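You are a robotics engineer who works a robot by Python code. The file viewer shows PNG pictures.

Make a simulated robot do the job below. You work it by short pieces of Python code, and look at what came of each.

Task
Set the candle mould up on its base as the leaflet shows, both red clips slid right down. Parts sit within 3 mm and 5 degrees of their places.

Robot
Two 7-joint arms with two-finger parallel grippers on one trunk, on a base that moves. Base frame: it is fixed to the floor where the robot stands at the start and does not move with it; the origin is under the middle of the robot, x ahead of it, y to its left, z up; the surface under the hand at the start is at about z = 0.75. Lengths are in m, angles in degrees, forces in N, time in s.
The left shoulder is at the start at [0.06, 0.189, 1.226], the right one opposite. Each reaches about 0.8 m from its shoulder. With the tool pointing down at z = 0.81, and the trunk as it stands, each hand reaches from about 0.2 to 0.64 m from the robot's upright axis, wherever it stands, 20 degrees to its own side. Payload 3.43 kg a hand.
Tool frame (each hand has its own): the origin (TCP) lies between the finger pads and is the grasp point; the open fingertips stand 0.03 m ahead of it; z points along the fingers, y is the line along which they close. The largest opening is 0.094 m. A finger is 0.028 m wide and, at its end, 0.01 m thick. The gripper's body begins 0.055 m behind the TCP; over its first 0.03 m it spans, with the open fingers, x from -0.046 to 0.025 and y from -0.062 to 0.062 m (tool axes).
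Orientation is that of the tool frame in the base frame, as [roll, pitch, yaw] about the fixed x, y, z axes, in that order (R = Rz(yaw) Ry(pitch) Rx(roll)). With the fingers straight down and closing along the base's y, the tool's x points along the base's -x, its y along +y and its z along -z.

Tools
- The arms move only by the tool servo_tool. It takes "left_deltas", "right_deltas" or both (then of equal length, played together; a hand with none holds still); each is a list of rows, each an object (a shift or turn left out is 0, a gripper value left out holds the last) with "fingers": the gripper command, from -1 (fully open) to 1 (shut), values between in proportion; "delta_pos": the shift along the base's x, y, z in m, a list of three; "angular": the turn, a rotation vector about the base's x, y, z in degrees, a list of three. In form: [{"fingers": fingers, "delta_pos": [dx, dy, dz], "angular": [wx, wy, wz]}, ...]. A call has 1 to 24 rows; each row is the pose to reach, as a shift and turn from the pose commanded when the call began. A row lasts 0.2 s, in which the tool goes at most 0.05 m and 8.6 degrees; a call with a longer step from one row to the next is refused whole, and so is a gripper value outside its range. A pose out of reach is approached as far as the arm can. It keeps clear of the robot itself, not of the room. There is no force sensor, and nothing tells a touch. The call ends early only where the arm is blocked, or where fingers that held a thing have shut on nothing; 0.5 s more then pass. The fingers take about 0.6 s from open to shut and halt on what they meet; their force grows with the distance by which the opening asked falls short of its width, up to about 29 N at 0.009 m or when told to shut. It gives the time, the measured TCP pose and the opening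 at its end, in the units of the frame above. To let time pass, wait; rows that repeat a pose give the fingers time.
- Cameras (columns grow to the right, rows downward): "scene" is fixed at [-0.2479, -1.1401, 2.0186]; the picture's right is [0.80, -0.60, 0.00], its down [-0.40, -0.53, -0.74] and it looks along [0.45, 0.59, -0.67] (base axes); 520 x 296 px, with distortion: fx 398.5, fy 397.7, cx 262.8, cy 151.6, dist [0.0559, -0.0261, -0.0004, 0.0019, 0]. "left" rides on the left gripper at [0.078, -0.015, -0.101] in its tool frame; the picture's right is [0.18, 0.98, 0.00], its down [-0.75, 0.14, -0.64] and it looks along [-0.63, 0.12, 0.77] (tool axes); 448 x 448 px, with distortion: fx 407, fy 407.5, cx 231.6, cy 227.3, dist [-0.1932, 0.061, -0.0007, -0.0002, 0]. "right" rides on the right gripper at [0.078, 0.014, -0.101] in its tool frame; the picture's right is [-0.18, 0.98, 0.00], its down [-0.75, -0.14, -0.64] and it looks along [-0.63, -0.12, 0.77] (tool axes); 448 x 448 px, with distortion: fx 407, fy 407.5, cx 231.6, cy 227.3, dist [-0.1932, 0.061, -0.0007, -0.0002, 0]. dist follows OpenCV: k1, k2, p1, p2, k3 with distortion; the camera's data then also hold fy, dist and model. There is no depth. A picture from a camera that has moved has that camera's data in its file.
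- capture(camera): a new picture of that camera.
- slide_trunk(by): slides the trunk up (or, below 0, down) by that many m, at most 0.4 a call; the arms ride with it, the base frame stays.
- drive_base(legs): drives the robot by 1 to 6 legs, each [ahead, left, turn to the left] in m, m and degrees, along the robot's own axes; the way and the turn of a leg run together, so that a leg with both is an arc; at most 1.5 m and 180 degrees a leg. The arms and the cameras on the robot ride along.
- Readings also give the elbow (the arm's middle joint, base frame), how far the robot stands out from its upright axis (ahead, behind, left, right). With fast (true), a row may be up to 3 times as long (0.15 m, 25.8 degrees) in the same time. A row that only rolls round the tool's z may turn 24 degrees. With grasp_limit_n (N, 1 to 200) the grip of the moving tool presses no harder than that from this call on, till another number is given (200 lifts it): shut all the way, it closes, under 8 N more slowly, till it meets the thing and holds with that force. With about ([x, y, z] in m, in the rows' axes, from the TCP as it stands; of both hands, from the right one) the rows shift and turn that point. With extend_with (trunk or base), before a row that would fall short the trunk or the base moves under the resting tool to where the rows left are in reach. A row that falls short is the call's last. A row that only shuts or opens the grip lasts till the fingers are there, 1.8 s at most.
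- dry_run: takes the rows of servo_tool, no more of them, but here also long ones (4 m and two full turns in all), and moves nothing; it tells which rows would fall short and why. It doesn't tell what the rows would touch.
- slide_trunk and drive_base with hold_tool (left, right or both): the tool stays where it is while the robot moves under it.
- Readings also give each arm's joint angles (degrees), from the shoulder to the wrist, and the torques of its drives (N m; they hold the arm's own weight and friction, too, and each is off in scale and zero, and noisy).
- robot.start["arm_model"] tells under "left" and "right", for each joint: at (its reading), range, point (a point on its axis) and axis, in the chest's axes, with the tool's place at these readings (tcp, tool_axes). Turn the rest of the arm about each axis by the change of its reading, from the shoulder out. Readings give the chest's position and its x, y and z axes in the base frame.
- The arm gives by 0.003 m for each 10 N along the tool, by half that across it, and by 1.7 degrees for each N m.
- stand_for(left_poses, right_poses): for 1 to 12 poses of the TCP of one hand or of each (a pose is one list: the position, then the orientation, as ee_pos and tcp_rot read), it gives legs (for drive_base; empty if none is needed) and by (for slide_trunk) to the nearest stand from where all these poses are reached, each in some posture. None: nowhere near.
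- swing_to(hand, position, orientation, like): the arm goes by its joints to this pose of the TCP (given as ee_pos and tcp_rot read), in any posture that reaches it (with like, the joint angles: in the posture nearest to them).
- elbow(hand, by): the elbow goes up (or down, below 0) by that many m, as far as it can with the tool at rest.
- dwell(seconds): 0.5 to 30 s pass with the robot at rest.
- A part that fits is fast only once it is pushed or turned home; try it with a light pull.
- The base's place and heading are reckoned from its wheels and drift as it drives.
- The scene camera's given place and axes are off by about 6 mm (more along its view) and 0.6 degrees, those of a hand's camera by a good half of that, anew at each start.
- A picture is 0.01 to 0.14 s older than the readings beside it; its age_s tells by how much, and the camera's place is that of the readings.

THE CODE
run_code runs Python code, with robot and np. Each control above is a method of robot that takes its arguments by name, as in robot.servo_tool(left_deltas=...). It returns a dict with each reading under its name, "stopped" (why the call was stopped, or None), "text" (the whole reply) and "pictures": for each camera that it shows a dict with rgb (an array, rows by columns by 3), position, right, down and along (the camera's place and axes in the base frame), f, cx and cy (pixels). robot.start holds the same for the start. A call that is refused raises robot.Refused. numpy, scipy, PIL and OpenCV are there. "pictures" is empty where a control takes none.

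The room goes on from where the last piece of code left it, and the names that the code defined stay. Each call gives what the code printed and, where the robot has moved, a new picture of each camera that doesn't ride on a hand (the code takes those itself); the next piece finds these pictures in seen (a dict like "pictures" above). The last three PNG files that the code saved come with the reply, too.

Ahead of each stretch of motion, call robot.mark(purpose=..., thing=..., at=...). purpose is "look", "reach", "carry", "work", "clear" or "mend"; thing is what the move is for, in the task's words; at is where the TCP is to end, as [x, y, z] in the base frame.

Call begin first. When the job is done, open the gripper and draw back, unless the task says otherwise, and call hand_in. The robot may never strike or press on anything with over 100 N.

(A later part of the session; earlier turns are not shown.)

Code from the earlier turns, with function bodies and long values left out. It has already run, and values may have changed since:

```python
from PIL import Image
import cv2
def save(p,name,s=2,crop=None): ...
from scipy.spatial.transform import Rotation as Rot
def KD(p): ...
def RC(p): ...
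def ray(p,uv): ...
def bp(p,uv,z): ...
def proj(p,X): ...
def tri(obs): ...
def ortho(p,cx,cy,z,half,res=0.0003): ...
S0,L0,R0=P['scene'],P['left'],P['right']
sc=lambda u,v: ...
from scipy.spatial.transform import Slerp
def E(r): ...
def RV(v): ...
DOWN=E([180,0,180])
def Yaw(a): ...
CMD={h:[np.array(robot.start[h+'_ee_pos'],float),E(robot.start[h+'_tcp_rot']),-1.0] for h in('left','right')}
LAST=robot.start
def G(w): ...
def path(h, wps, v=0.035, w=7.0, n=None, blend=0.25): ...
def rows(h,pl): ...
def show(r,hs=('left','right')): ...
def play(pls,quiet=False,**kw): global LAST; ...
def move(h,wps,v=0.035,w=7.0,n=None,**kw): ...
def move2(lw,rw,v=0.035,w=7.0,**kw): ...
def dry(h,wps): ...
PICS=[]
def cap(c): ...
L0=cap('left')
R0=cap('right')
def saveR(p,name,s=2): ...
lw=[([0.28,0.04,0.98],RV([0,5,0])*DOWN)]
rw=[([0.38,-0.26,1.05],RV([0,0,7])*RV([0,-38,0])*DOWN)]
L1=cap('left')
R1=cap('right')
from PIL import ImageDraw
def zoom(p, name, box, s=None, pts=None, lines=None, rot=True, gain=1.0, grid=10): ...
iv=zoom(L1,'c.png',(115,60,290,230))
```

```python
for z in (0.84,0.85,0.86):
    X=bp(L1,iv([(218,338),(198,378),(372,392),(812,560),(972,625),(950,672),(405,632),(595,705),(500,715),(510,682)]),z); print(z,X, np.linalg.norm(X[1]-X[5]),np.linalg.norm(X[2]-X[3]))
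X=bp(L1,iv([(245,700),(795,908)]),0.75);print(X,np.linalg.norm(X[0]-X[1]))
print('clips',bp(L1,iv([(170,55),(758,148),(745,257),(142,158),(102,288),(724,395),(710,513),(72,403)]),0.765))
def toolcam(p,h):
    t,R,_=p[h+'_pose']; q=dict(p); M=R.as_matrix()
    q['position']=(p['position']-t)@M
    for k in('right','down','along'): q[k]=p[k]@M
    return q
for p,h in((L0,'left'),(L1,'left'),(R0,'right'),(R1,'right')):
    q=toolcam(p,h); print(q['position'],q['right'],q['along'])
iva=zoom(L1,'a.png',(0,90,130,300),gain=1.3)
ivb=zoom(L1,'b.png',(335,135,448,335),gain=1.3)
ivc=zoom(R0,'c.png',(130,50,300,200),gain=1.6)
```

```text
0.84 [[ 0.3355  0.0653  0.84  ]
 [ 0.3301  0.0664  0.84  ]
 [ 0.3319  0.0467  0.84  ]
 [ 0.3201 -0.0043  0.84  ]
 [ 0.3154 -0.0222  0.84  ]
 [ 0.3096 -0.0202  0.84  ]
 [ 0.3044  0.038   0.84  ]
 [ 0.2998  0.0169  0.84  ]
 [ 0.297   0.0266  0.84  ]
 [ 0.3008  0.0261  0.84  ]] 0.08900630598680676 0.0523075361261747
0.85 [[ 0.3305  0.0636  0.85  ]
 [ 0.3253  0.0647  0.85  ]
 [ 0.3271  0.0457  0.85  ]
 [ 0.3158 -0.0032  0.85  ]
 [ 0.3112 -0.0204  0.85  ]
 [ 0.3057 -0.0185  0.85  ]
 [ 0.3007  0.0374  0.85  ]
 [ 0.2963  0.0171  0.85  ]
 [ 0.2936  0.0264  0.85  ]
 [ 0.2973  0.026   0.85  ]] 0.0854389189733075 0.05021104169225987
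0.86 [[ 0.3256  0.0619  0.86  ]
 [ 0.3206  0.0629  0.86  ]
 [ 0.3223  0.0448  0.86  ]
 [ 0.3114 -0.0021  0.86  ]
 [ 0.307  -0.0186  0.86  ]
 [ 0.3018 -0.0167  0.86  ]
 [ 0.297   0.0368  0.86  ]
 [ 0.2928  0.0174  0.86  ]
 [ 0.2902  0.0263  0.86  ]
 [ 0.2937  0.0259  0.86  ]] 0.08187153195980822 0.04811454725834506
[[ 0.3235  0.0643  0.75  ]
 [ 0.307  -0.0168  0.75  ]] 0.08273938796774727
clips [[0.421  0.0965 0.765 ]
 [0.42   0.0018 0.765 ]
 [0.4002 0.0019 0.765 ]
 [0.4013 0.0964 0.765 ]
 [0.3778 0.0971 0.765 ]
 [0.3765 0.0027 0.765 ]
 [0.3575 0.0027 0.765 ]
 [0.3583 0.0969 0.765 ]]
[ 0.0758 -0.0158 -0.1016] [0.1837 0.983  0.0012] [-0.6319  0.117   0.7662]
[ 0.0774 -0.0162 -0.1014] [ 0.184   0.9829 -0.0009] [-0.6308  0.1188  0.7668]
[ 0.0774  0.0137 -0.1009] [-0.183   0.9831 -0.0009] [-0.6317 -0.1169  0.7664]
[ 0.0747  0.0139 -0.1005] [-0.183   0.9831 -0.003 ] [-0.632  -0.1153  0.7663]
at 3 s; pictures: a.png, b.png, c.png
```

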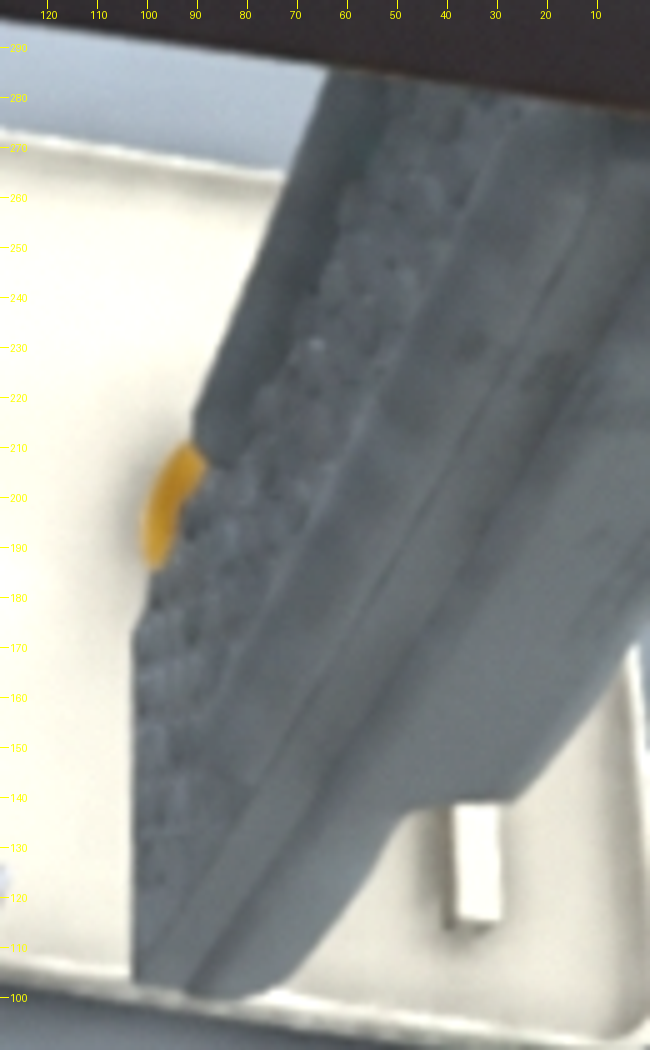

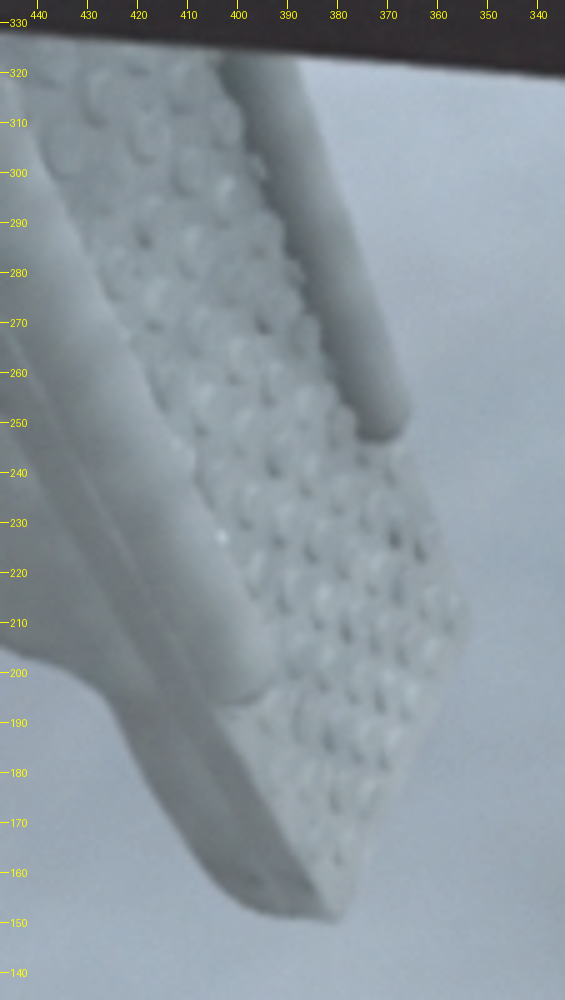

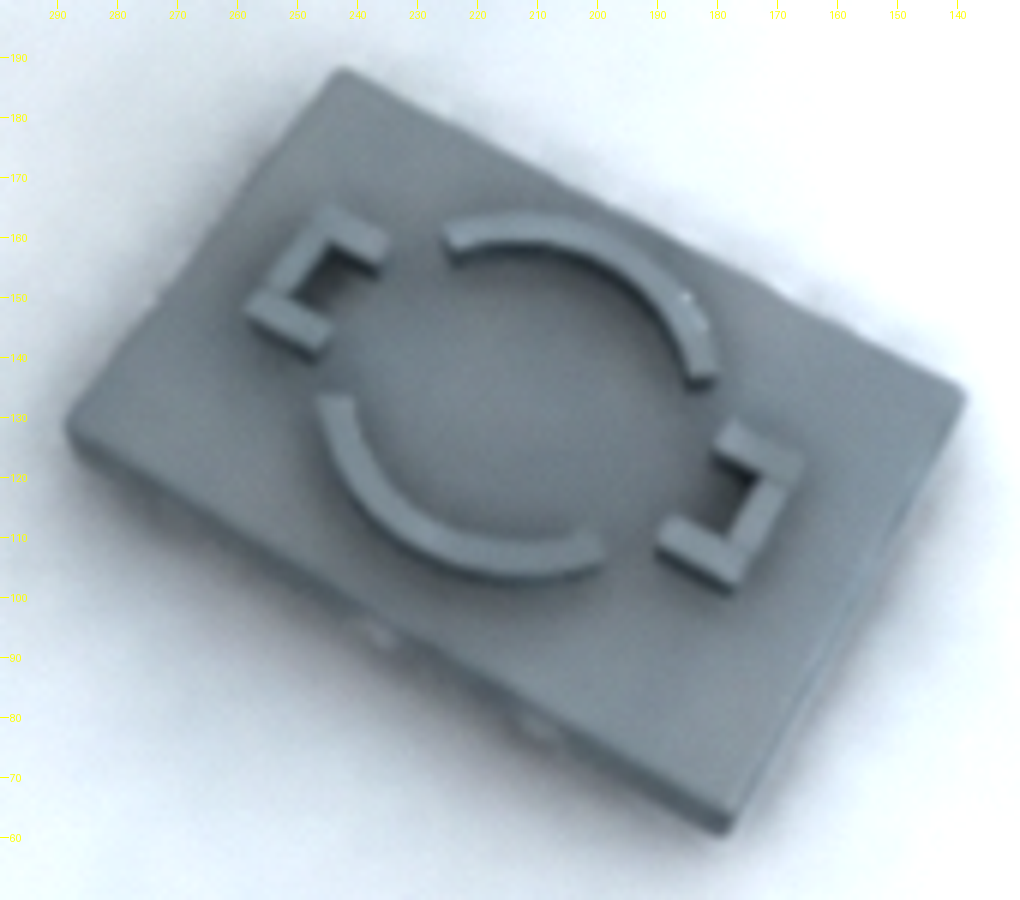

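```python
def nomcam(h):
    s=1 if h=='left' else -1
    r=np.array([0.1835*s,0.983,0]);a=np.array([-0.6316,0.1175*s,0.7664]);a/=np.linalg.norm(a);r-=a*(r@a);r/=np.linalg.norm(r)
    return dict(position=np.array([0.078,-0.0145*s,-0.101]),right=r,along=a,down=np.cross(a,r),f=407.,fy=407.5,cx=231.6,cy=227.3,dist=L0['dist'])
def bpl(p,uv,n,d):
    dd=ray(p,uv);o=np.array(p['position']);n=np.array(n,float)
    return o+dd*((d-o@n)/(dd@n))[:,None]
q=nomcam('left')
print(bpl(q,iva([(132,980),(132,630),(192,420),(328,68)]),[0,1,0],-0.047))
print(bpl(q,ivb([(342,922),(472,620),(412,410),(298,60),(270,690)]),[0,1,0],0.047))
print(bpl(q,iva([(132,980),(185,992),(285,985),(405,810),(515,800),(630,650)]),[1,0,0],0.014))
print(bpl(q,ivb([(342,922),(220,895),(110,700),(0,650)]),[1,0,0],0.014))
X=bp(R0,ivc([(342,64),(968,395),(725,822),(62,420)]),0.762);print(X,[np.linalg.norm(X[i]-X[i-1]) for i in range(4)],X.mean(0))
X=bp(R0,ivc([(330,243),(290,295),(758,480),(725,537),(610,262),(430,515),(328,203),(248,308),(808,458),(732,580)]),0.766);print(X,np.linalg.norm(X[0]-X[1]),np.linalg.norm(X[2]-X[3]),np.linalg.norm(X[0]-X[2]),np.linalg.norm(X[4]-X[5]))
r=robot.capture(camera='left');print(r['text'])
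```

```text
[[ 0.0187 -0.047   0.0254]
 [-0.0094 -0.047   0.0256]
 [-0.0156 -0.047   0.008 ]
 [-0.0168 -0.047  -0.0238]]
[[ 0.0222  0.047   0.0187]
 [-0.0036  0.047   0.0179]
 [-0.0053  0.047  -0.0031]
 [-0.0057  0.047  -0.0322]
 [ 0.0181  0.047  -0.0026]]
[[ 0.014  -0.0496  0.0355]
 [ 0.014  -0.0537  0.0363]
 [ 0.014  -0.0601  0.0329]
 [ 0.014  -0.0592  0.0066]
 [ 0.014  -0.0651  0.0038]
 [ 0.014  -0.0648 -0.0129]]
[[0.014  0.0561 0.0364]
 [0.014  0.0669 0.0362]
 [0.014  0.0656 0.0092]
 [0.014  0.0729 0.0053]]
[[ 0.5142 -0.2733  0.762 ]
 [ 0.4239 -0.3696  0.762 ]
 [ 0.3591 -0.3083  0.762 ]
 [ 0.4489 -0.2128  0.762 ]] [np.float64(0.08904275349093989), np.float64(0.13198366866324562), np.float64(0.08918015566128884), np.float64(0.13108602898093905)] [ 0.4365 -0.291   0.762 ]
[[ 0.4734 -0.2643  0.766 ]
 [ 0.4642 -0.2556  0.766 ]
 [ 0.414  -0.3279  0.766 ]
 [ 0.405  -0.3197  0.766 ]
 [ 0.4603 -0.3129  0.766 ]
 [ 0.4184 -0.2721  0.766 ]
 [ 0.4818 -0.2653  0.766 ]
 [ 0.4629 -0.2479  0.766 ]
 [ 0.4163 -0.3374  0.766 ]
 [ 0.3974 -0.3189  0.766 ]] 0.012697419739167475 0.012129307517925745 0.08699914456764746 0.058528043543907136
taken
at 3 s; pictures: none, as the robot has not moved
```

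```python
from scipy.optimize import least_squares
AM=robot.start['arm_model']
def fk(h,q,allp=False):
    m=AM[h];R=np.eye(3);t=np.zeros(3);pts=[]
    for i in range(7):
        a=np.array(m['axis'][i]);a/=np.linalg.norm(a);p=np.array(m['point'][i])
        pts.append(R@p+t)
        Ri=cv2.Rodrigues(a*np.radians(q[i]-m['at'][i]))[0]
        t=R@(p-Ri@p)+t;R=R@Ri
    P_=R@np.array(m['tcp'])+t;M=R@np.array(m['tool_axes']).T
    return (P_,M,np.array(pts)) if allp else (P_,M)
def ik(h,pos,rot,chest,q0,wq=1e-5):
    rg=np.array(AM[h]['range']);M=rot.as_matrix();q0=np.clip(q0,rg[:,0]+3.01,rg[:,1]-3.01)
    def f(q):
        p,m=fk(h,q);return np.r_[p+chest-pos,0.2*cv2.Rodrigues(m@M.T)[0].ravel(),wq*(q-q0)]
    s=least_squares(f,q0,bounds=(rg[:,0]+3,rg[:,1]-3));return s.x,np.linalg.norm(s.fun[:6])
def YT(yaw,tilt): return RV([0,0,yaw])*RV([0,-tilt,0])*DOWN   # tilt>0: fingers away from the camera side
iv0=zoom(L0,'a.png',(170,140,260,280),gain=1.2)
print(bp(L0,np.array([[376,424],[458,532],[456,456]])/2,0.85))
keys=[('right','wick',[0.422,-0.08,0.88],YT(0,0)),('right','wickp',[0.4365,-0.291,0.89],YT(0,0)),
('left','far',[0.62,0.08,0.865],YT(15,0)),('left','farp',[0.454,-0.307,0.877],YT(-133,0)),
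('right','near',[0.298,0.026,0.865],YT(77,0)),('right','nearp',[0.419,-0.275,0.877],YT(47,0)),
('left','clip-90',[0.41,0.11,0.785],YT(-90,40)),('left','clip90',[0.41,-0.01,0.785],YT(90,40)),
('right','clip-90',[0.37,0.11,0.785],YT(-90,40)),('right','clip90',[0.37,-0.01,0.785],YT(90,40))]
for h in('left','right'):
    for z in (0.98,0.89):
        keys+=[(h,'A',[0.445,-0.28,z],YT(-133,-50)),(h,'B',[0.428,-0.30,z],YT(47,-50))]
for chest in ([0,-0.13,1.15],[0.0,-0.13,1.2257]):
  print(chest)
  for h,n,p,r in keys:
    res=[]
    for q5,q6,q7 in((0,30,0),(0,30,120),(0,30,-120),(90,-40,0),(-90,-40,0),(140,-60,100),(-140,-60,-100)):
        q,e=ik(h,np.array(p),r,np.array(chest),np.array([0,40,30,70,q5,q6,q7.]))
        if e<0.002 and not any(np.abs(q[4:]-x[4:]).max()<40 for x in res):res.append(q)
    print(h,n,[np.round(x).astype(int).tolist() for x in res])
```

```text
Traceback (most recent call last):
  File "code8", line 34
    q,e=ik(h,np.array(p),r,np.array(chest),np.array([0,40,30,70,q5,q6,q7.]))
                                                                         ^
SyntaxError: invalid syntax
at 3 s; pictures: none, as the robot has not moved
```

```python
from scipy.optimize import least_squares
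AM=robot.start['arm_model']
def fk(h,q,allp=False):
    m=AM[h];R=np.eye(3);t=np.zeros(3);pts=[]
    for i in range(7):
        a=np.array(m['axis'][i]);a/=np.linalg.norm(a);p=np.array(m['point'][i])
        pts.append(R@p+t)
        Ri=cv2.Rodrigues(a*np.radians(q[i]-m['at'][i]))[0]
        t=R@(p-Ri@p)+t;R=R@Ri
    P_=R@np.array(m['tcp'])+t;M=R@np.array(m['tool_axes']).T
    return (P_,M,np.array(pts)) if allp else (P_,M)
def ik(h,pos,rot,chest,q0,wq=1e-5):
    rg=np.array(AM[h]['range']);M=rot.as_matrix();q0=np.clip(q0,rg[:,0]+3.01,rg[:,1]-3.01)
    def f(q):
        p,m=fk(h,q);return np.r_[p+chest-pos,0.2*cv2.Rodrigues(m@M.T)[0].ravel(),wq*(q-q0)]
    s=least_squares(f,q0,bounds=(rg[:,0]+3,rg[:,1]-3),max_nfev=60);return s.x,np.linalg.norm(s.fun[:6])
def YT(yaw,tilt): return RV([0,0,yaw])*RV([0,-tilt,0])*DOWN   # tilt>0: fingers away from the camera side
iv0=zoom(L0,'a.png',(170,140,260,280),gain=1.2)
print(bp(L0,np.array([[376,424],[458,532],[456,456]])/2,0.85))
keys=[('right','wick',[0.422,-0.08,0.88],YT(0,0)),('right','wickp',[0.4365,-0.291,0.89],YT(0,0)),
('left','far',[0.62,0.08,0.865],YT(15,0)),('left','farp',[0.454,-0.307,0.877],YT(-133,0)),
('right','near',[0.298,0.026,0.865],YT(77,0)),('right','nearp',[0.419,-0.275,0.877],YT(47,0)),
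('left','clip-90',[0.41,0.11,0.785],YT(-90,40)),('left','clip90',[0.41,-0.01,0.785],YT(90,40)),
('right','clip-90',[0.37,0.11,0.785],YT(-90,40)),('right','clip90',[0.37,-0.01,0.785],YT(90,40))]
for h in('left','right'):
    for z in (0.98,0.89):
        keys+=[(h,'A',[0.445,-0.28,z],YT(-133,-50)),(h,'B',[0.428,-0.30,z],YT(47,-50))]
for chest in ([0,-0.13,1.17],):
  print(chest)
  for h,n,p,r in keys:
    res=[]
    for q5,q6,q7 in((0,30,0),(0,30,120),(0,30,-120),(90,-40,0),(-90,-40,0),(140,-60,100),(-140,-60,-100)):
        q,e=ik(h,np.array(p),r,np.array(chest),np.array([0.,40,30,70,q5,q6,q7]))
        if e<0.002 and not any(np.abs(q[4:]-x[4:]).max()<40 for x in res):res.append(q)
    print(h,n,[np.round(x).astype(int).tolist() for x in res])
```

```text
[[0.6028 0.0403 0.85  ]
 [0.668  0.0924 0.85  ]
 [0.6155 0.0818 0.85  ]]
[0, -0.13, 1.17]
right wick [[-33, 41, 34, 75, 0, 31, 33]]
right wickp [[-4, 30, 40, 87, 0, 23, 4]]
left far []
left farp [[-43, 66, 16, 47, 0, 51, -90]]
right near [[-55, 41, 35, 78, 0, 27, -22]]
right nearp [[-7, 30, 42, 89, 0, 19, -40]]
left clip-90 [[27, 68, 21, 79, -128, -46, 15], [27, 57, 45, 60, 48, 50, -160]]
left clip90 [[-30, 69, 21, 77, 131, -48, -16], [-30, 60, 40, 62, -46, 51, 160]]
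right clip-90 []
right clip90 [[-30, 40, 92, 20, 81, 35, -132], [-30, 65, 22, 88, -65, -38, 6]]
left A [[-58, 62, 12, 55, 130, -76, 130]]
left B [[-27, 59, 20, 48, -131, -77, -128]]
left A [[-58, 76, 10, 47, 129, -73, 133]]
left B [[-27, 74, 17, 40, -130, -74, -132]]
right A [[15, 8, 58, 98, 103, 44, 21], [15, 16, 45, 107, -72, -45, -165]]
right B [[-16, 43, 41, 47, 156, -93, 157]]
right A [[15, 23, 66, 84, 112, 47, 9], [15, 20, 70, 81, -70, -46, -169]]
right B [[-16, 61, 32, 48, 156, -86, 160]]
at 3 s; pictures: a.png
```

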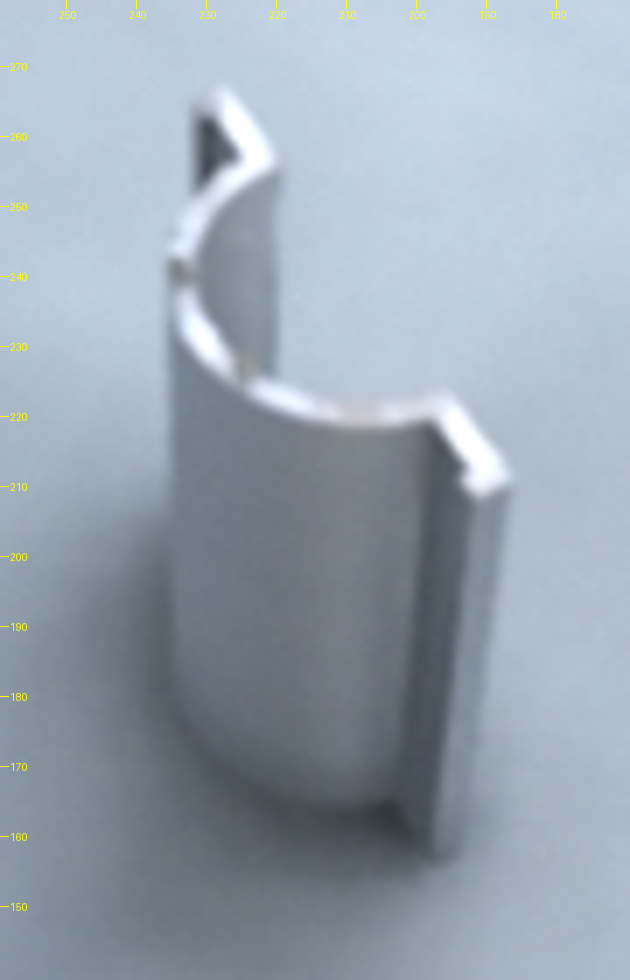

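```python
keys=[('right','wick',[0.422,-0.08,0.88],YT(0,0),(0,30,0)),('right','wickp',[0.4365,-0.291,0.89],YT(0,0),(0,30,0)),
('left','far',[0.62,0.085,0.865],YT(39,0),(0,30,0)),('left','farhi',[0.62,0.085,0.93],YT(39,0),(0,30,0)),('left','farp',[0.454,-0.307,0.877],YT(-133,0),(0,30,-90)),('left','farphi',[0.454,-0.307,0.96],YT(-133,0),(0,30,-90)),
('right','near',[0.298,0.026,0.865],YT(77,0),(0,30,0)),('right','nearp',[0.419,-0.275,0.877],YT(47,0),(0,30,0)),
('left','clip-90',[0.41,0.10,0.785],YT(-90,43),(-128,-46,15)),('right','clip90',[0.37,0.0,0.785],YT(90,43),(-65,-38,6)),
('right','green',[0.316,-0.147,0.785],YT(-70,0),(0,30,60)),('right','greenp',[0.4365,-0.291,0.89],YT(-43,0),(0,30,60))]
for z in (0.98,0.89):
    keys+=[('right','A',[0.455,-0.27,z],YT(-133,-47),(-72,-45,-165)),('right','A+',[0.455,-0.27,z],YT(-133,-47),(103,44,21)),('left','B',[0.418,-0.31,z],YT(47,-47),(-131,-77,-128))]
for ch,hd in (([0,-0.08,1.2],-20),([0.04,-0.10,1.2],-12),([0.05,-0.14,1.2],0),([0.03,-0.14,1.2],-15)):
    print(ch,hd);Ri=RV([0,0,-hd])
    for h,n,p,r,w in keys:
        q,e=ik(h,Ri.apply(np.array(p)-ch),Ri*r,np.zeros(3),np.r_[0.,40,30,70,w])
        print('  ',h,n,np.round(q).astype(int),round(e*1000,1))
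print('drawer top corner',tri([(S0,np.array([636/3,685/3])),(L1,447.5-np.array([457,998])/2.5)]))
print('drawer low corner',bpl(S0,np.array([642/3,735/3]),[0,1,0],0.1))
for z in(0.25,0.3,0.35,0.4):print('base',bp(S0,np.array([[545,708],[590,728],[655,850],[410,768]])/3,z))
print('pencils',bp(S0,np.array([[535,350],[755,315]])/3,0.75))
print('leaflet top',bpl(S0,np.array([[897,294]])/3,[0,1,0],-0.047))
```

```text
[0, -0.08, 1.2] -20
   right wick [-45  55  25  66   0  35  24] 0.0
   right wickp [-18  47  31  71   0  31  -2] 0.0
   left far [21 62 22 56  0 40 38] 0.0
   left farhi [21 52 23 61  0 44 38] 0.0
   left farp [-29  63  21  55   0  42 -84] 0.0
   left farphi [-29  51  20  60   0  48 -84] 0.0
   right near [-65  47  35  71   0  27 -33] 0.0
   right nearp [-20  45  35  73   0  27 -47] 0.0
   left clip-90 [  49   61   44   72 -122  -45    4] 0.0
   right clip90 [-40  70  32  62 -88 -40  23] 0.0
   right green [-42  50  45  76   0   8  91] 0.0
   right greenp [-18  47  31  71   0  31  41] 0.0
   right A [  -4   31   39   88  -85  -41 -149] 0.0
   right A+ [-4 32 38 89 95 41 30] 0.0
   left B [ -15   50   29   60 -126  -64 -133] 0.0
   right A [  -4   48   38   80  -76  -42 -162] 0.0
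   right A+ [ -4  48  38  80 104  42  19] 0.0
   left B [ -15   64   29   51 -124  -61 -138] 0.0
[0.04, -0.1, 1.2] -12
   right wick [-43  44  36  74   0  26  31] 0.0
   right wickp [-13  36  39  86   0  20   1] 0.0
   left far [13 58 27 59  0 36 38] 0.0
   left farhi [13 49 25 66  0 41 38] 0.0
   left farp [-38  60  21  61   0  39 -83] 0.0
   left farphi [-38  48  21  66   0  45 -83] 0.0
   right near [-65  44  35  80   0  21 -24] 0.0
   right nearp [-15  35  43  86   0  16 -44] 0.0
   left clip-90 [  43   60   45   74 -122  -43    1] 0.0
   right clip90 [-39  65  37  73 -68 -41   7] 0.0
   right green [-42  48  47  88  -2  -2 102] 0.0
   right greenp [-13  36  39  86   0  20  44] 0.0
   right A [   4   22   45  102  -73  -43 -165] 0.0
   right A+ [  4  23  44 102 107  43  15] 0.0
   left B [ -23   47   29   66 -124  -61 -136] 0.0
   right A [   4   29   66   77  -71  -44 -169] 0.0
   right A+ [  4  38  50  89 114  46   4] 0.0
   left B [ -23   63   27   59 -121  -58 -142] 0.0
[0.05, -0.14, 1.2] 0
   right wick [-38  40  39  79   0  23  38] 0.0
   right wickp [-6 28 46 94  0 13  6] 0.0
   left far [ 4 65 21 52  0 42 35] 0.0
   left farhi [ 4 58 14 63  0 45 35] 0.0
   left farp [-46  61  19  61   0  39 -87] 0.0
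   left farphi [-46  49  19  67   0  45 -87] 0.0
   right near [-62  43  37  79   0  21 -15] 0.0
   right nearp [-10  29  48  95   0   9 -38] 0.0
   left clip-90 [  32   64   40   69 -128  -47    8] 0.0
   right clip90 [-36  63  40  78 -54 -43   0] 0.0
   right green [-41  43  54  88  -1  -5 112] 0.0
   right greenp [-6 28 46 94  0 13 49] 0.0
   right A [  12    5   65  102  -67  -43 -169] 0.0
   right A+ [ 12  13  54 109 117  45   5] 0.0
   left B [ -31   49   29   63 -128  -65 -136] 0.0
   right A [  12    9   92   70  -67  -43 -169] 0.1
   right A+ [ 12  28  64  92 124  49  -4] 0.0
   left B [ -31   65   25   57 -125  -61 -142] 0.0
[0.03, -0.14, 1.2] -15
   right wick [-49  53  26  70   0  32  34] 0.0
   right wickp [-22  38  38  80   0  24   6] 0.0
   left far [22 59 25 59  0 37 32] 0.0
   left farhi [22 49 25 64  0 42 32] 0.0
   left farp [-31  52  28  67   0  33 -87] 0.0
   left farphi [-31  40  28  72   0  40 -87] 0.0
   right near [-69  50  32  68   0  29 -23] 0.0
   right nearp [-24  38  40  81   0  20 -38] 0.0
   left clip-90 [  53   64   39   72 -132  -46    5] 0.0
   right clip90 [-46  67  36  64 -73 -38  18] 0.0
   right green [-49  49  47  79   1   6 104] 0.0
   right greenp [-22  38  38  80   0  24  49] 0.0
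   right A [  -7   23   45   99  -67  -40 -163] 0.0
   right A+ [ -7  24  44 100 113  41  16] 0.0
   left B [ -16   42   34   70 -126  -61 -142] 0.0
   right A [  -7   32   61   78  -63  -42 -169] 0.0
   right A+ [ -7  38  51  86 121  44   7] 0.0
   left B [ -16   57   31   64 -122  -58 -148] 0.0
drawer top corner (array([0.357 , 0.1351, 0.2019]), [array([ 0.097 , -0.0423]), array([ 0.0837, -0.2268])])
drawer low corner [[0.3383 0.1    0.0993]]
base [[ 0.1845  0.1563  0.25  ]
 [ 0.2271  0.0704  0.25  ]
 [ 0.1932 -0.1975  0.25  ]
 [-0.0574  0.1852  0.25  ]]
base [[ 0.1723  0.1196  0.3   ]
 [ 0.2136  0.0362  0.3   ]
 [ 0.1807 -0.2241  0.3   ]
 [-0.0628  0.1477  0.3   ]]
base [[ 0.16    0.083   0.35  ]
 [ 0.2002  0.002   0.35  ]
 [ 0.1682 -0.2508  0.35  ]
 [-0.0682  0.1103  0.35  ]]
base [[ 0.1478  0.0463  0.4   ]
 [ 0.1868 -0.0322  0.4   ]
 [ 0.1558 -0.2774  0.4   ]
 [-0.0736  0.0728  0.4   ]]
pencils [[0.4159 0.4809 0.75  ]
 [0.7877 0.3346 0.75  ]]
leaflet top [[ 0.7793 -0.047   1.006 ]]
at 3 s; pictures: none, as the robot has not moved
```

```python
robot.mark(purpose='reach',thing='mould parts and base',at=[0.275,-0.456,1.05])
r=robot.drive_base(legs=[[0.02,-0.08,-20]]);LAST=r;print(r['text'])
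L2=cap('left');R2=cap('right')
def sync(h):
    p=cap(h);q=nomcam(h);U,_,Vt=np.linalg.svd(RC(p).T@RC(q));Rm=Rot.from_matrix(U@Vt)
    t=p['position']-Rm.apply(q['position'])
    CMD[h]=[(t+np.array(LAST[h+'_ee_pos']))/2,Rot.concatenate([Rm,E(LAST[h+'_tcp_rot'])]).mean(),CMD[h][2]]
    print(h,t,LAST[h+'_ee_pos'])
print({h:RV([0,0,r['robot x, y, heading'][2]]).apply(CMD[h][0])+np.r_[r['robot x, y, heading'][:2],0] for h in CMD})
sync('left');sync('right')
L2=cap('left');R2=cap('right')
saveR(L2,'l.png',2.5);saveR(R2,'r.png',2.5)
```

```text
time: 5.0
left_ee_pos: [0.28, -0.1403, 0.9833]
left_tcp_rot: [-179.9, -4.9, 160.0]
left_gripper_width: 0.0941
left_joint angles: [-30.8, 21.9, 27.7, 121.3, 12.5, 13.7, 18.6]
left_joint torques: [-1.55, -10.61, -6.61, -1.2, 0.05, 0.01, -0.06]
left_elbow: [0.2505, -0.0844, 1.4467]
right_ee_pos: [0.2709, -0.4549, 1.0526]
right_tcp_rot: [180.0, 38.2, 166.9]
right_gripper_width: 0.094
right_joint angles: [22.2, -17.6, 64.5, 114.0, 130.1, 22.8, -156.3]
right_joint torques: [0.14, -5.62, -8.57, -3.12, 0.02, 0.74, 0.02]
right_elbow: [0.0666, -0.3406, 1.4601]
trunk travel left (down, up): [-0.795, 0.195]
robot x, y, heading: [0.0042, -0.0813, -20.0]
stands out: [0.413, 0.262, 0.273, 0.328]
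chest position: [-0.0018, -0.0867, 1.2227]
chest axes: [[0.9393, -0.3432, 0.0043], [0.3431, 0.9393, 0.0052], [-0.0059, -0.0034, 1.0]]
{'left': array([ 0.281 , -0.1395,  0.98  ]), 'right': array([ 0.2724, -0.4556,  1.05  ])}
left [ 0.2821 -0.1417  0.9828] [0.28, -0.1403, 0.9833]
right [ 0.2714 -0.4566  1.0534] [0.2709, -0.4549, 1.0526]
at 5 s; pictures: scene, l.png, r.png
```

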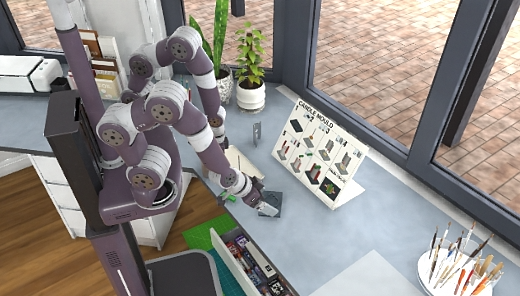

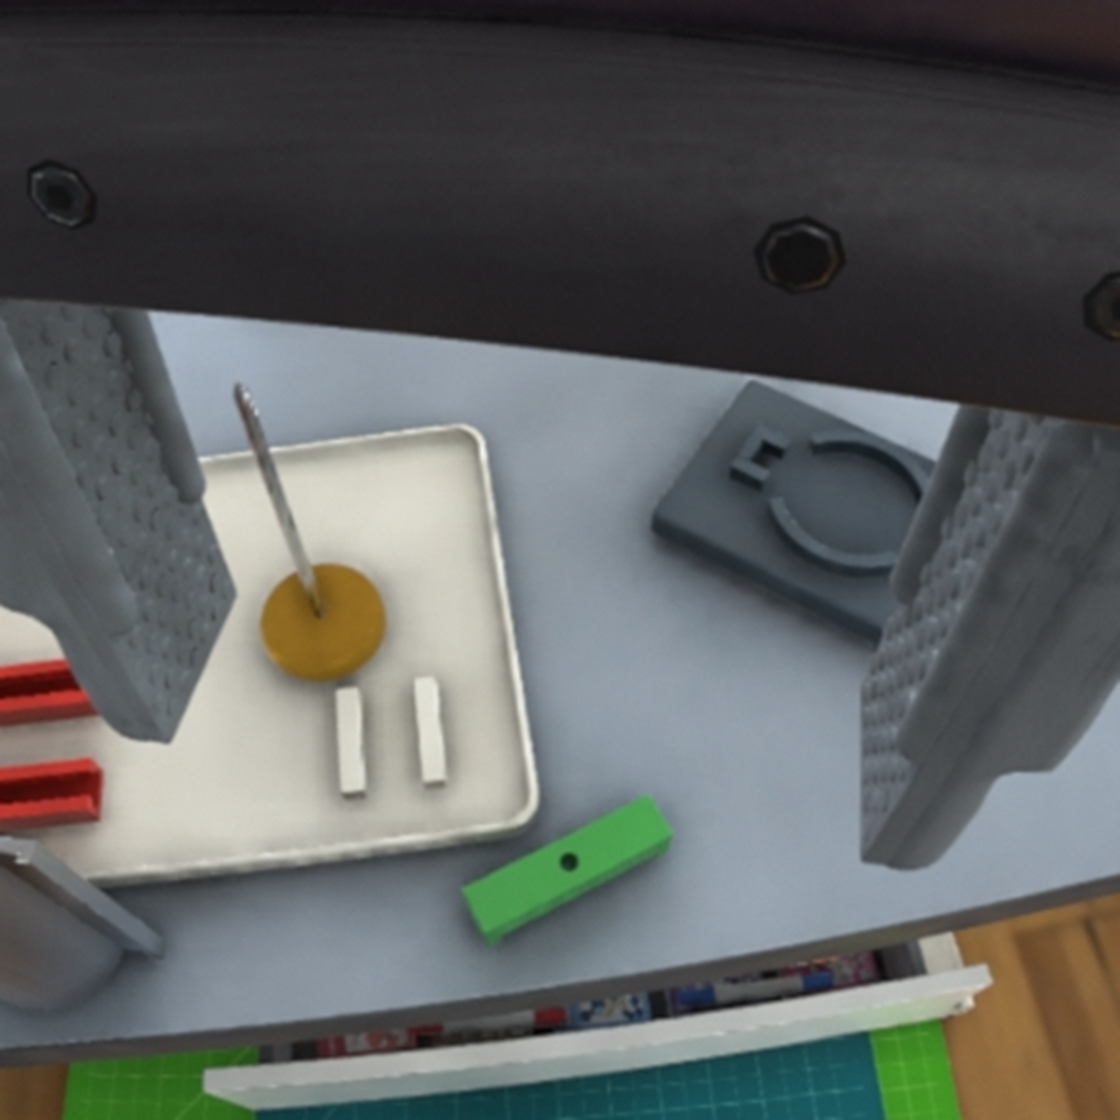

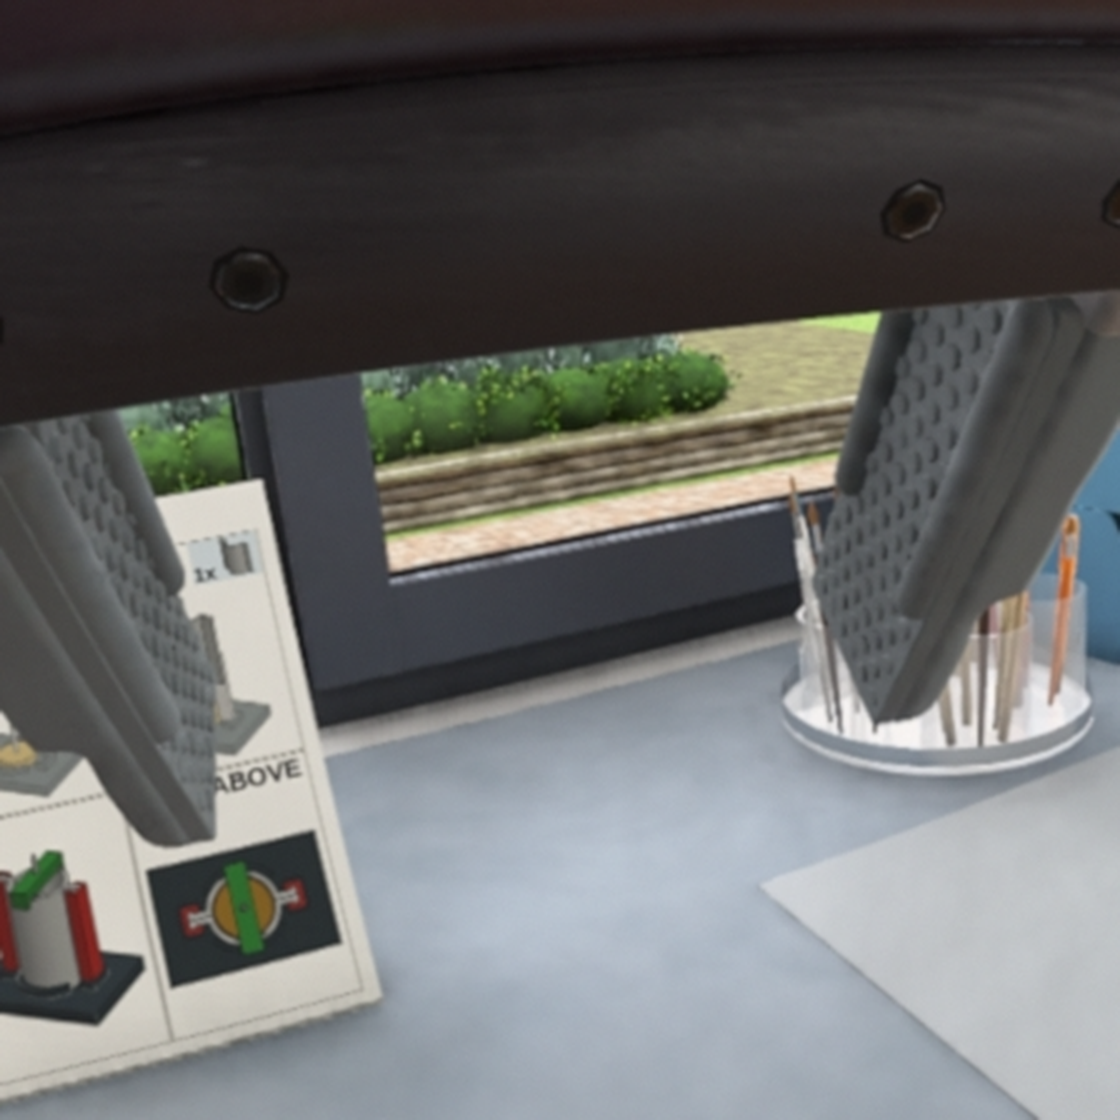

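```python
U=lambda xy,s=2.5:447.5-np.array(xy,float)/s
b=bp(L2,U((320,612)),0.761)[0];print(b);d=ray(L2,U((241,385)))[0];o=L2['position'];t=((b-o)[:2]@d[:2])/(d[:2]@d[:2]);print('wick top',o+t*d)
lw=[([0.59,0.06,0.95],YT(39,0))]
rw=[([0.41,-0.29,0.93],YT(0,0))]
dry('left',lw);dry('right',rw)
robot.mark(purpose='reach',thing='wick disc',at=[0.422,-0.08,0.88])
move2(lw,rw)
L3=cap('left');R3=cap('right')
saveR(L3,'l.png',2.5);saveR(R3,'r.png',2.5)
```

```text
[ 0.4279 -0.0771  0.761 ]
wick top [ 0.4279 -0.0774  0.8846]
every row is in reach
right hand would fall short: row 7 (row 7: the arm can't take that pose from this posture; short by 0.009 m and 2.0 degrees; another posture of the arm reaches the last pose; with extend_with the robot looks for a place from which the rows are in reach)
time: 8.2
left_ee_pos: [0.5047, 0.005, 0.957]
left_tcp_rot: [179.4, -1.4, -157.5]
left_gripper_width: 0.0941
left_joint angles: [10.4, 40.3, 19.4, 97.2, 1.2, 24.9, 31.1]
left_joint torques: [-1.29, -14.45, -8.24, -2.56, 0.05, -0.1, -0.07]
left_elbow: [0.3807, 0.0301, 1.3975]
right_ee_pos: [0.3668, -0.3402, 0.9664]
right_tcp_rot: [-179.2, 11.9, 176.0]
right_gripper_width: 0.094
right_joint angles: [-11.5, 43.7, 2.6, 122.0, 129.8, -0.1, -134.4]
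right_joint torques: [-0.32, -12.63, -7.27, -2.08, -0.02, 0.15, 0.01]
right_elbow: [0.2408, -0.3177, 1.4206]
right hand out of reach, approached as far as the arm can: row 9 (row 9: the arm can't take that pose from this posture; short by 0.007 m and 1.0 degrees)
left joints allow a turn about the tool's z of: [200.0, -140.0]
right joints allow a turn about the tool's z of: [340.0, -330.0]
trunk travel left (down, up): [-0.795, 0.195]
robot x, y, heading: [0.0042, -0.0812, -20.0]
stands out: [0.494, 0.262, 0.309, 0.272]
chest position: [-0.0008, -0.0849, 1.2244]
chest axes: [[0.9393, -0.3431, 0.0033], [0.3431, 0.9393, 0.0046], [-0.0047, -0.0032, 1.0]]
t 8.2 stopped None chest [-0.0008, -0.0849, 1.2244]
left [0.5047, 0.005, 0.957] [179.4, -1.4, -157.5] w 0.0941 err mm [-85.3 -55.    7. ] deg [ -0.2    1.52 -16.51]
   q [10.4, 40.3, 19.4, 97.2, 1.2, 24.9, 31.1] tau [-1.29, -14.45, -8.24, -2.56, 0.05, -0.1, -0.07]
right [0.3668, -0.3402, 0.9664] [-179.2, 11.9, 176.0] w 0.094 err mm [-43.2 -50.2  36.4] deg [ -1.21 -11.87  -4.07]
   q [-11.5, 43.7, 2.6, 122.0, 129.8, -0.1, -134.4] tau [-0.32, -12.63, -7.27, -2.08, -0.02, 0.15, 0.01]
at 8 s; pictures: scene, l.png, r.png
```

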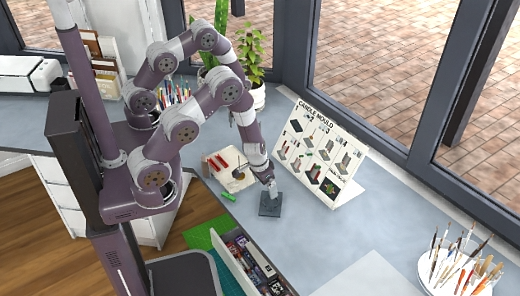

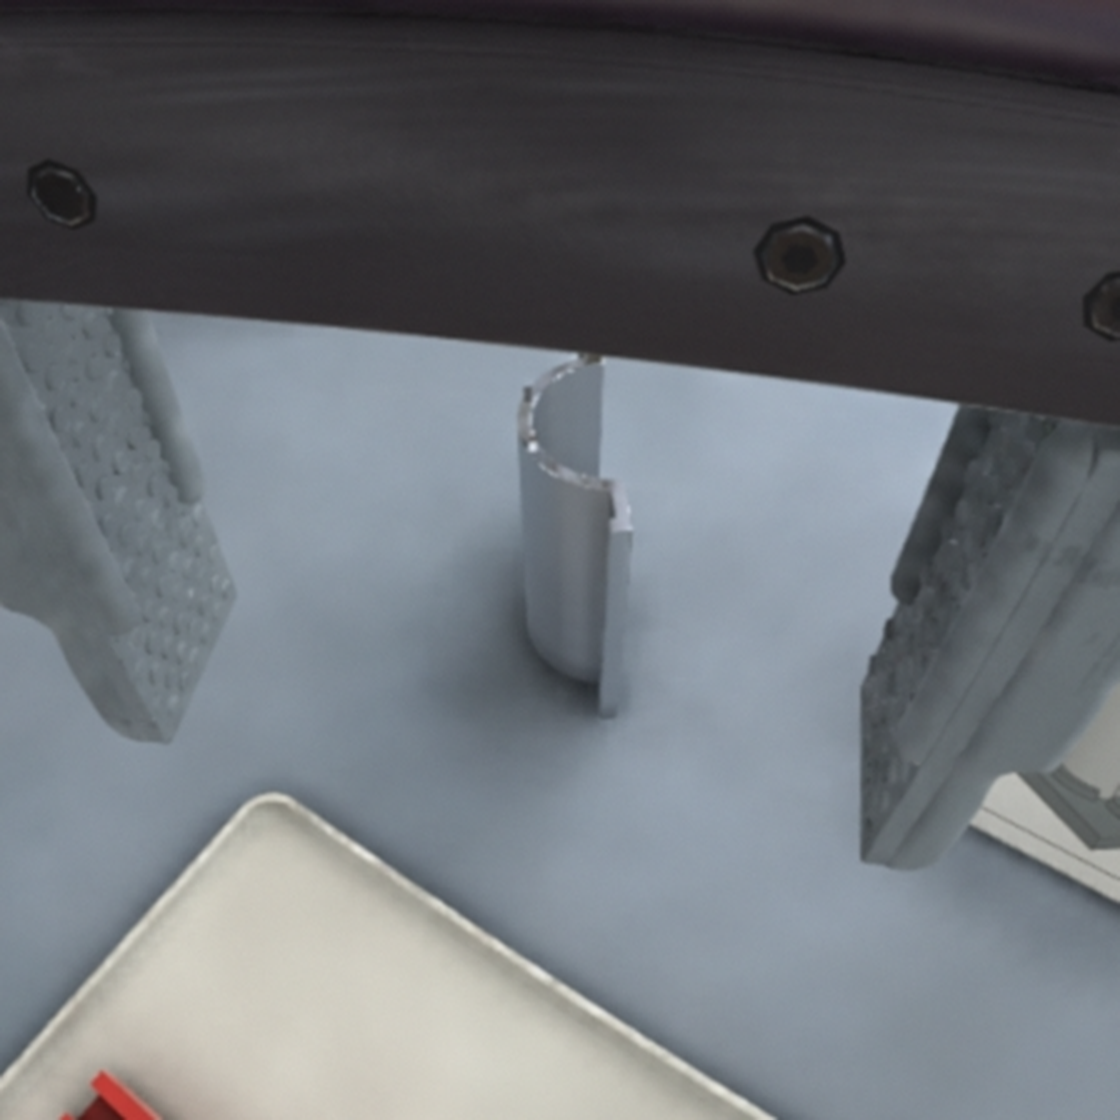

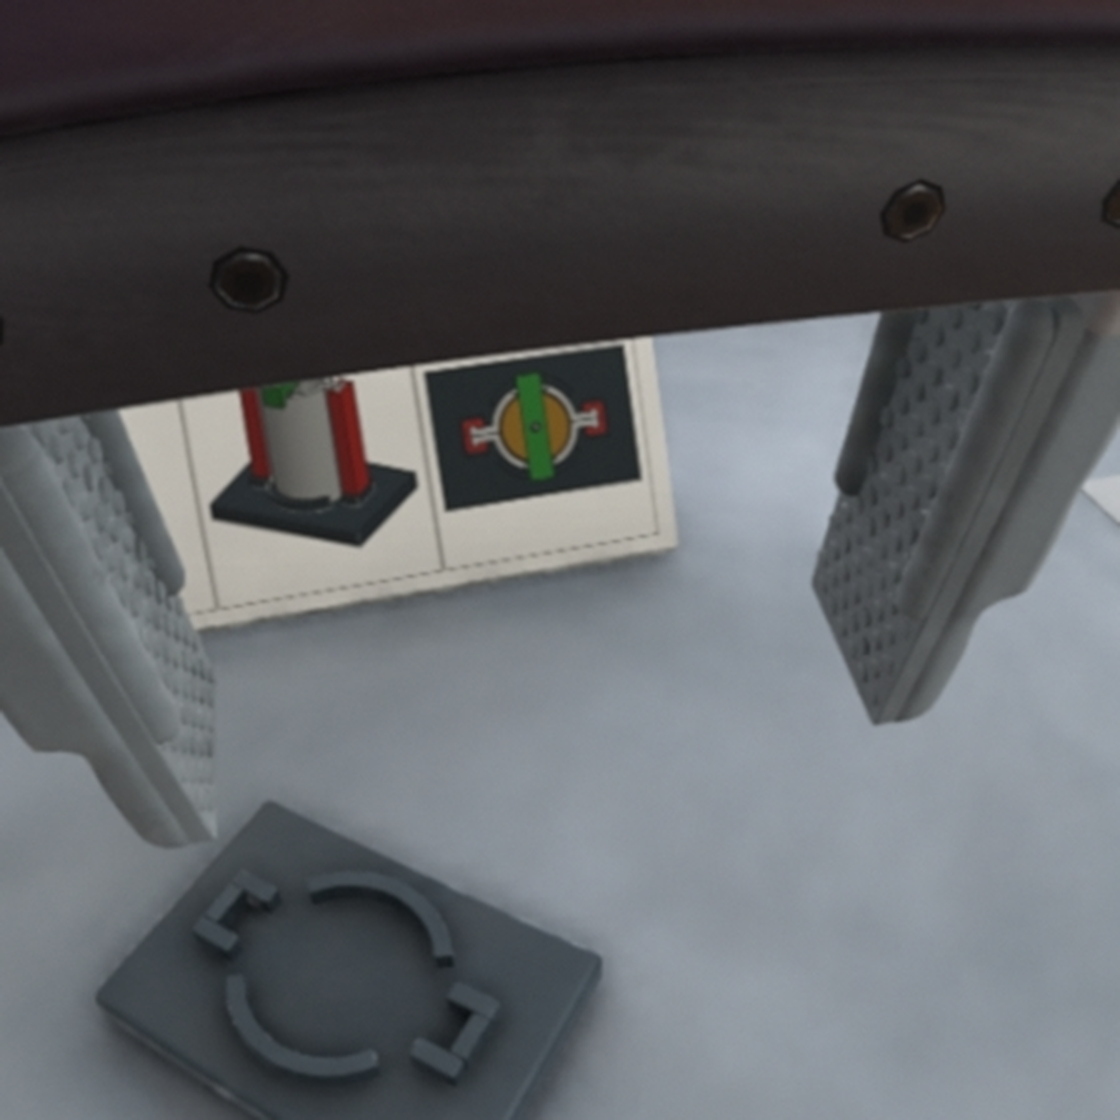

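```python
sync('left');sync('right')
L3=cap('left');R3=cap('right')
def play(pls,quiet=False,check=True,**kw):
    global LAST
    n=len(next(iter(pls.values()))); k=int(np.ceil(n/24)); m=int(np.ceil(n/k))
    if check:
        idx=list(range(n)) if n<=24 else np.round(np.linspace(0,n-1,24)).astype(int)
        t=robot.dry_run(**{h+'_deltas':rows(h,[pl[i] for i in idx]) for h,pl in pls.items()})['text']
        if 'every row is in reach' not in t or 'short' in t: raise RuntimeError('dry: '+t)
    for i in range(0,n,m):
        a={h+'_deltas':rows(h,pl[i:i+m]) for h,pl in pls.items()}
        r=robot.servo_tool(**a,**kw); LAST=r
        for h,pl in pls.items(): CMD[h]=list(pl[i:i+m][-1])
        if r['stopped'] or 'short' in r['text']:
            print(r['text']); raise RuntimeError('stopped')
    if not quiet: show(r,list(pls))
    return r
def swing(h,pos,rot,like):
    global LAST
    r=robot.swing_to(hand=h,position=[float(x) for x in pos],orientation=[float(x) for x in rot.as_euler('xyz',degrees=True)],like=[float(x) for x in like]);LAST=r
    CMD[h]=[np.array(pos,float),rot,CMD[h][2]];show(r,[h])
    if r['stopped']: print(r['text']); raise RuntimeError('stopped')
robot.mark(purpose='reach',thing='far mould half',at=[0.60,0.072,0.925])
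move('left',[([0.60,0.072,0.925],YT(39,0),G(0.03))])
robot.mark(purpose='reach',thing='wick disc',at=[0.41,-0.08,0.97])
swing('right',[0.40,-0.09,0.97],YT(0,0),[-45,45,25,76,0,35,24])
L4=cap('left');R4=cap('right')
saveR(L4,'l.png',2.5);saveR(R4,'r.png',2.5)
```

```text
left [0.5061 0.0048 0.9586] [0.5047, 0.005, 0.957]
right [ 0.3668 -0.3407  0.9677] [0.3668, -0.3402, 0.9664]
t 10.0 stopped None chest [-0.0008, -0.0846, 1.2244]
left [0.5986, 0.0724, 0.9263] [-179.8, 0.0, -140.8] w 0.0301 err mm [-1.4  0.4  1.3] deg [-0.16 -0.13  0.2 ]
   q [20.1, 57.5, 12.7, 75.3, 0.7, 34.5, 38.4] tau [-1.25, -16.98, -9.36, -3.78, 0.04, -0.05, -0.06]
t 13.2 stopped None chest [-0.0001, -0.0839, 1.2209]
right [0.3966, -0.0888, 0.9708] [180.0, 0.3, 179.8] w 0.094 err mm [-3.4  1.2  0.8] deg [-0.  -0.3 -0.2]
   q [-45.5, 60.9, -15.8, 103.0, 0.0, 31.9, 25.6] tau [-0.05, -16.12, -9.27, -3.65, 0.01, 0.09, -0.02]
at 13 s; pictures: scene, l.png, r.png
```

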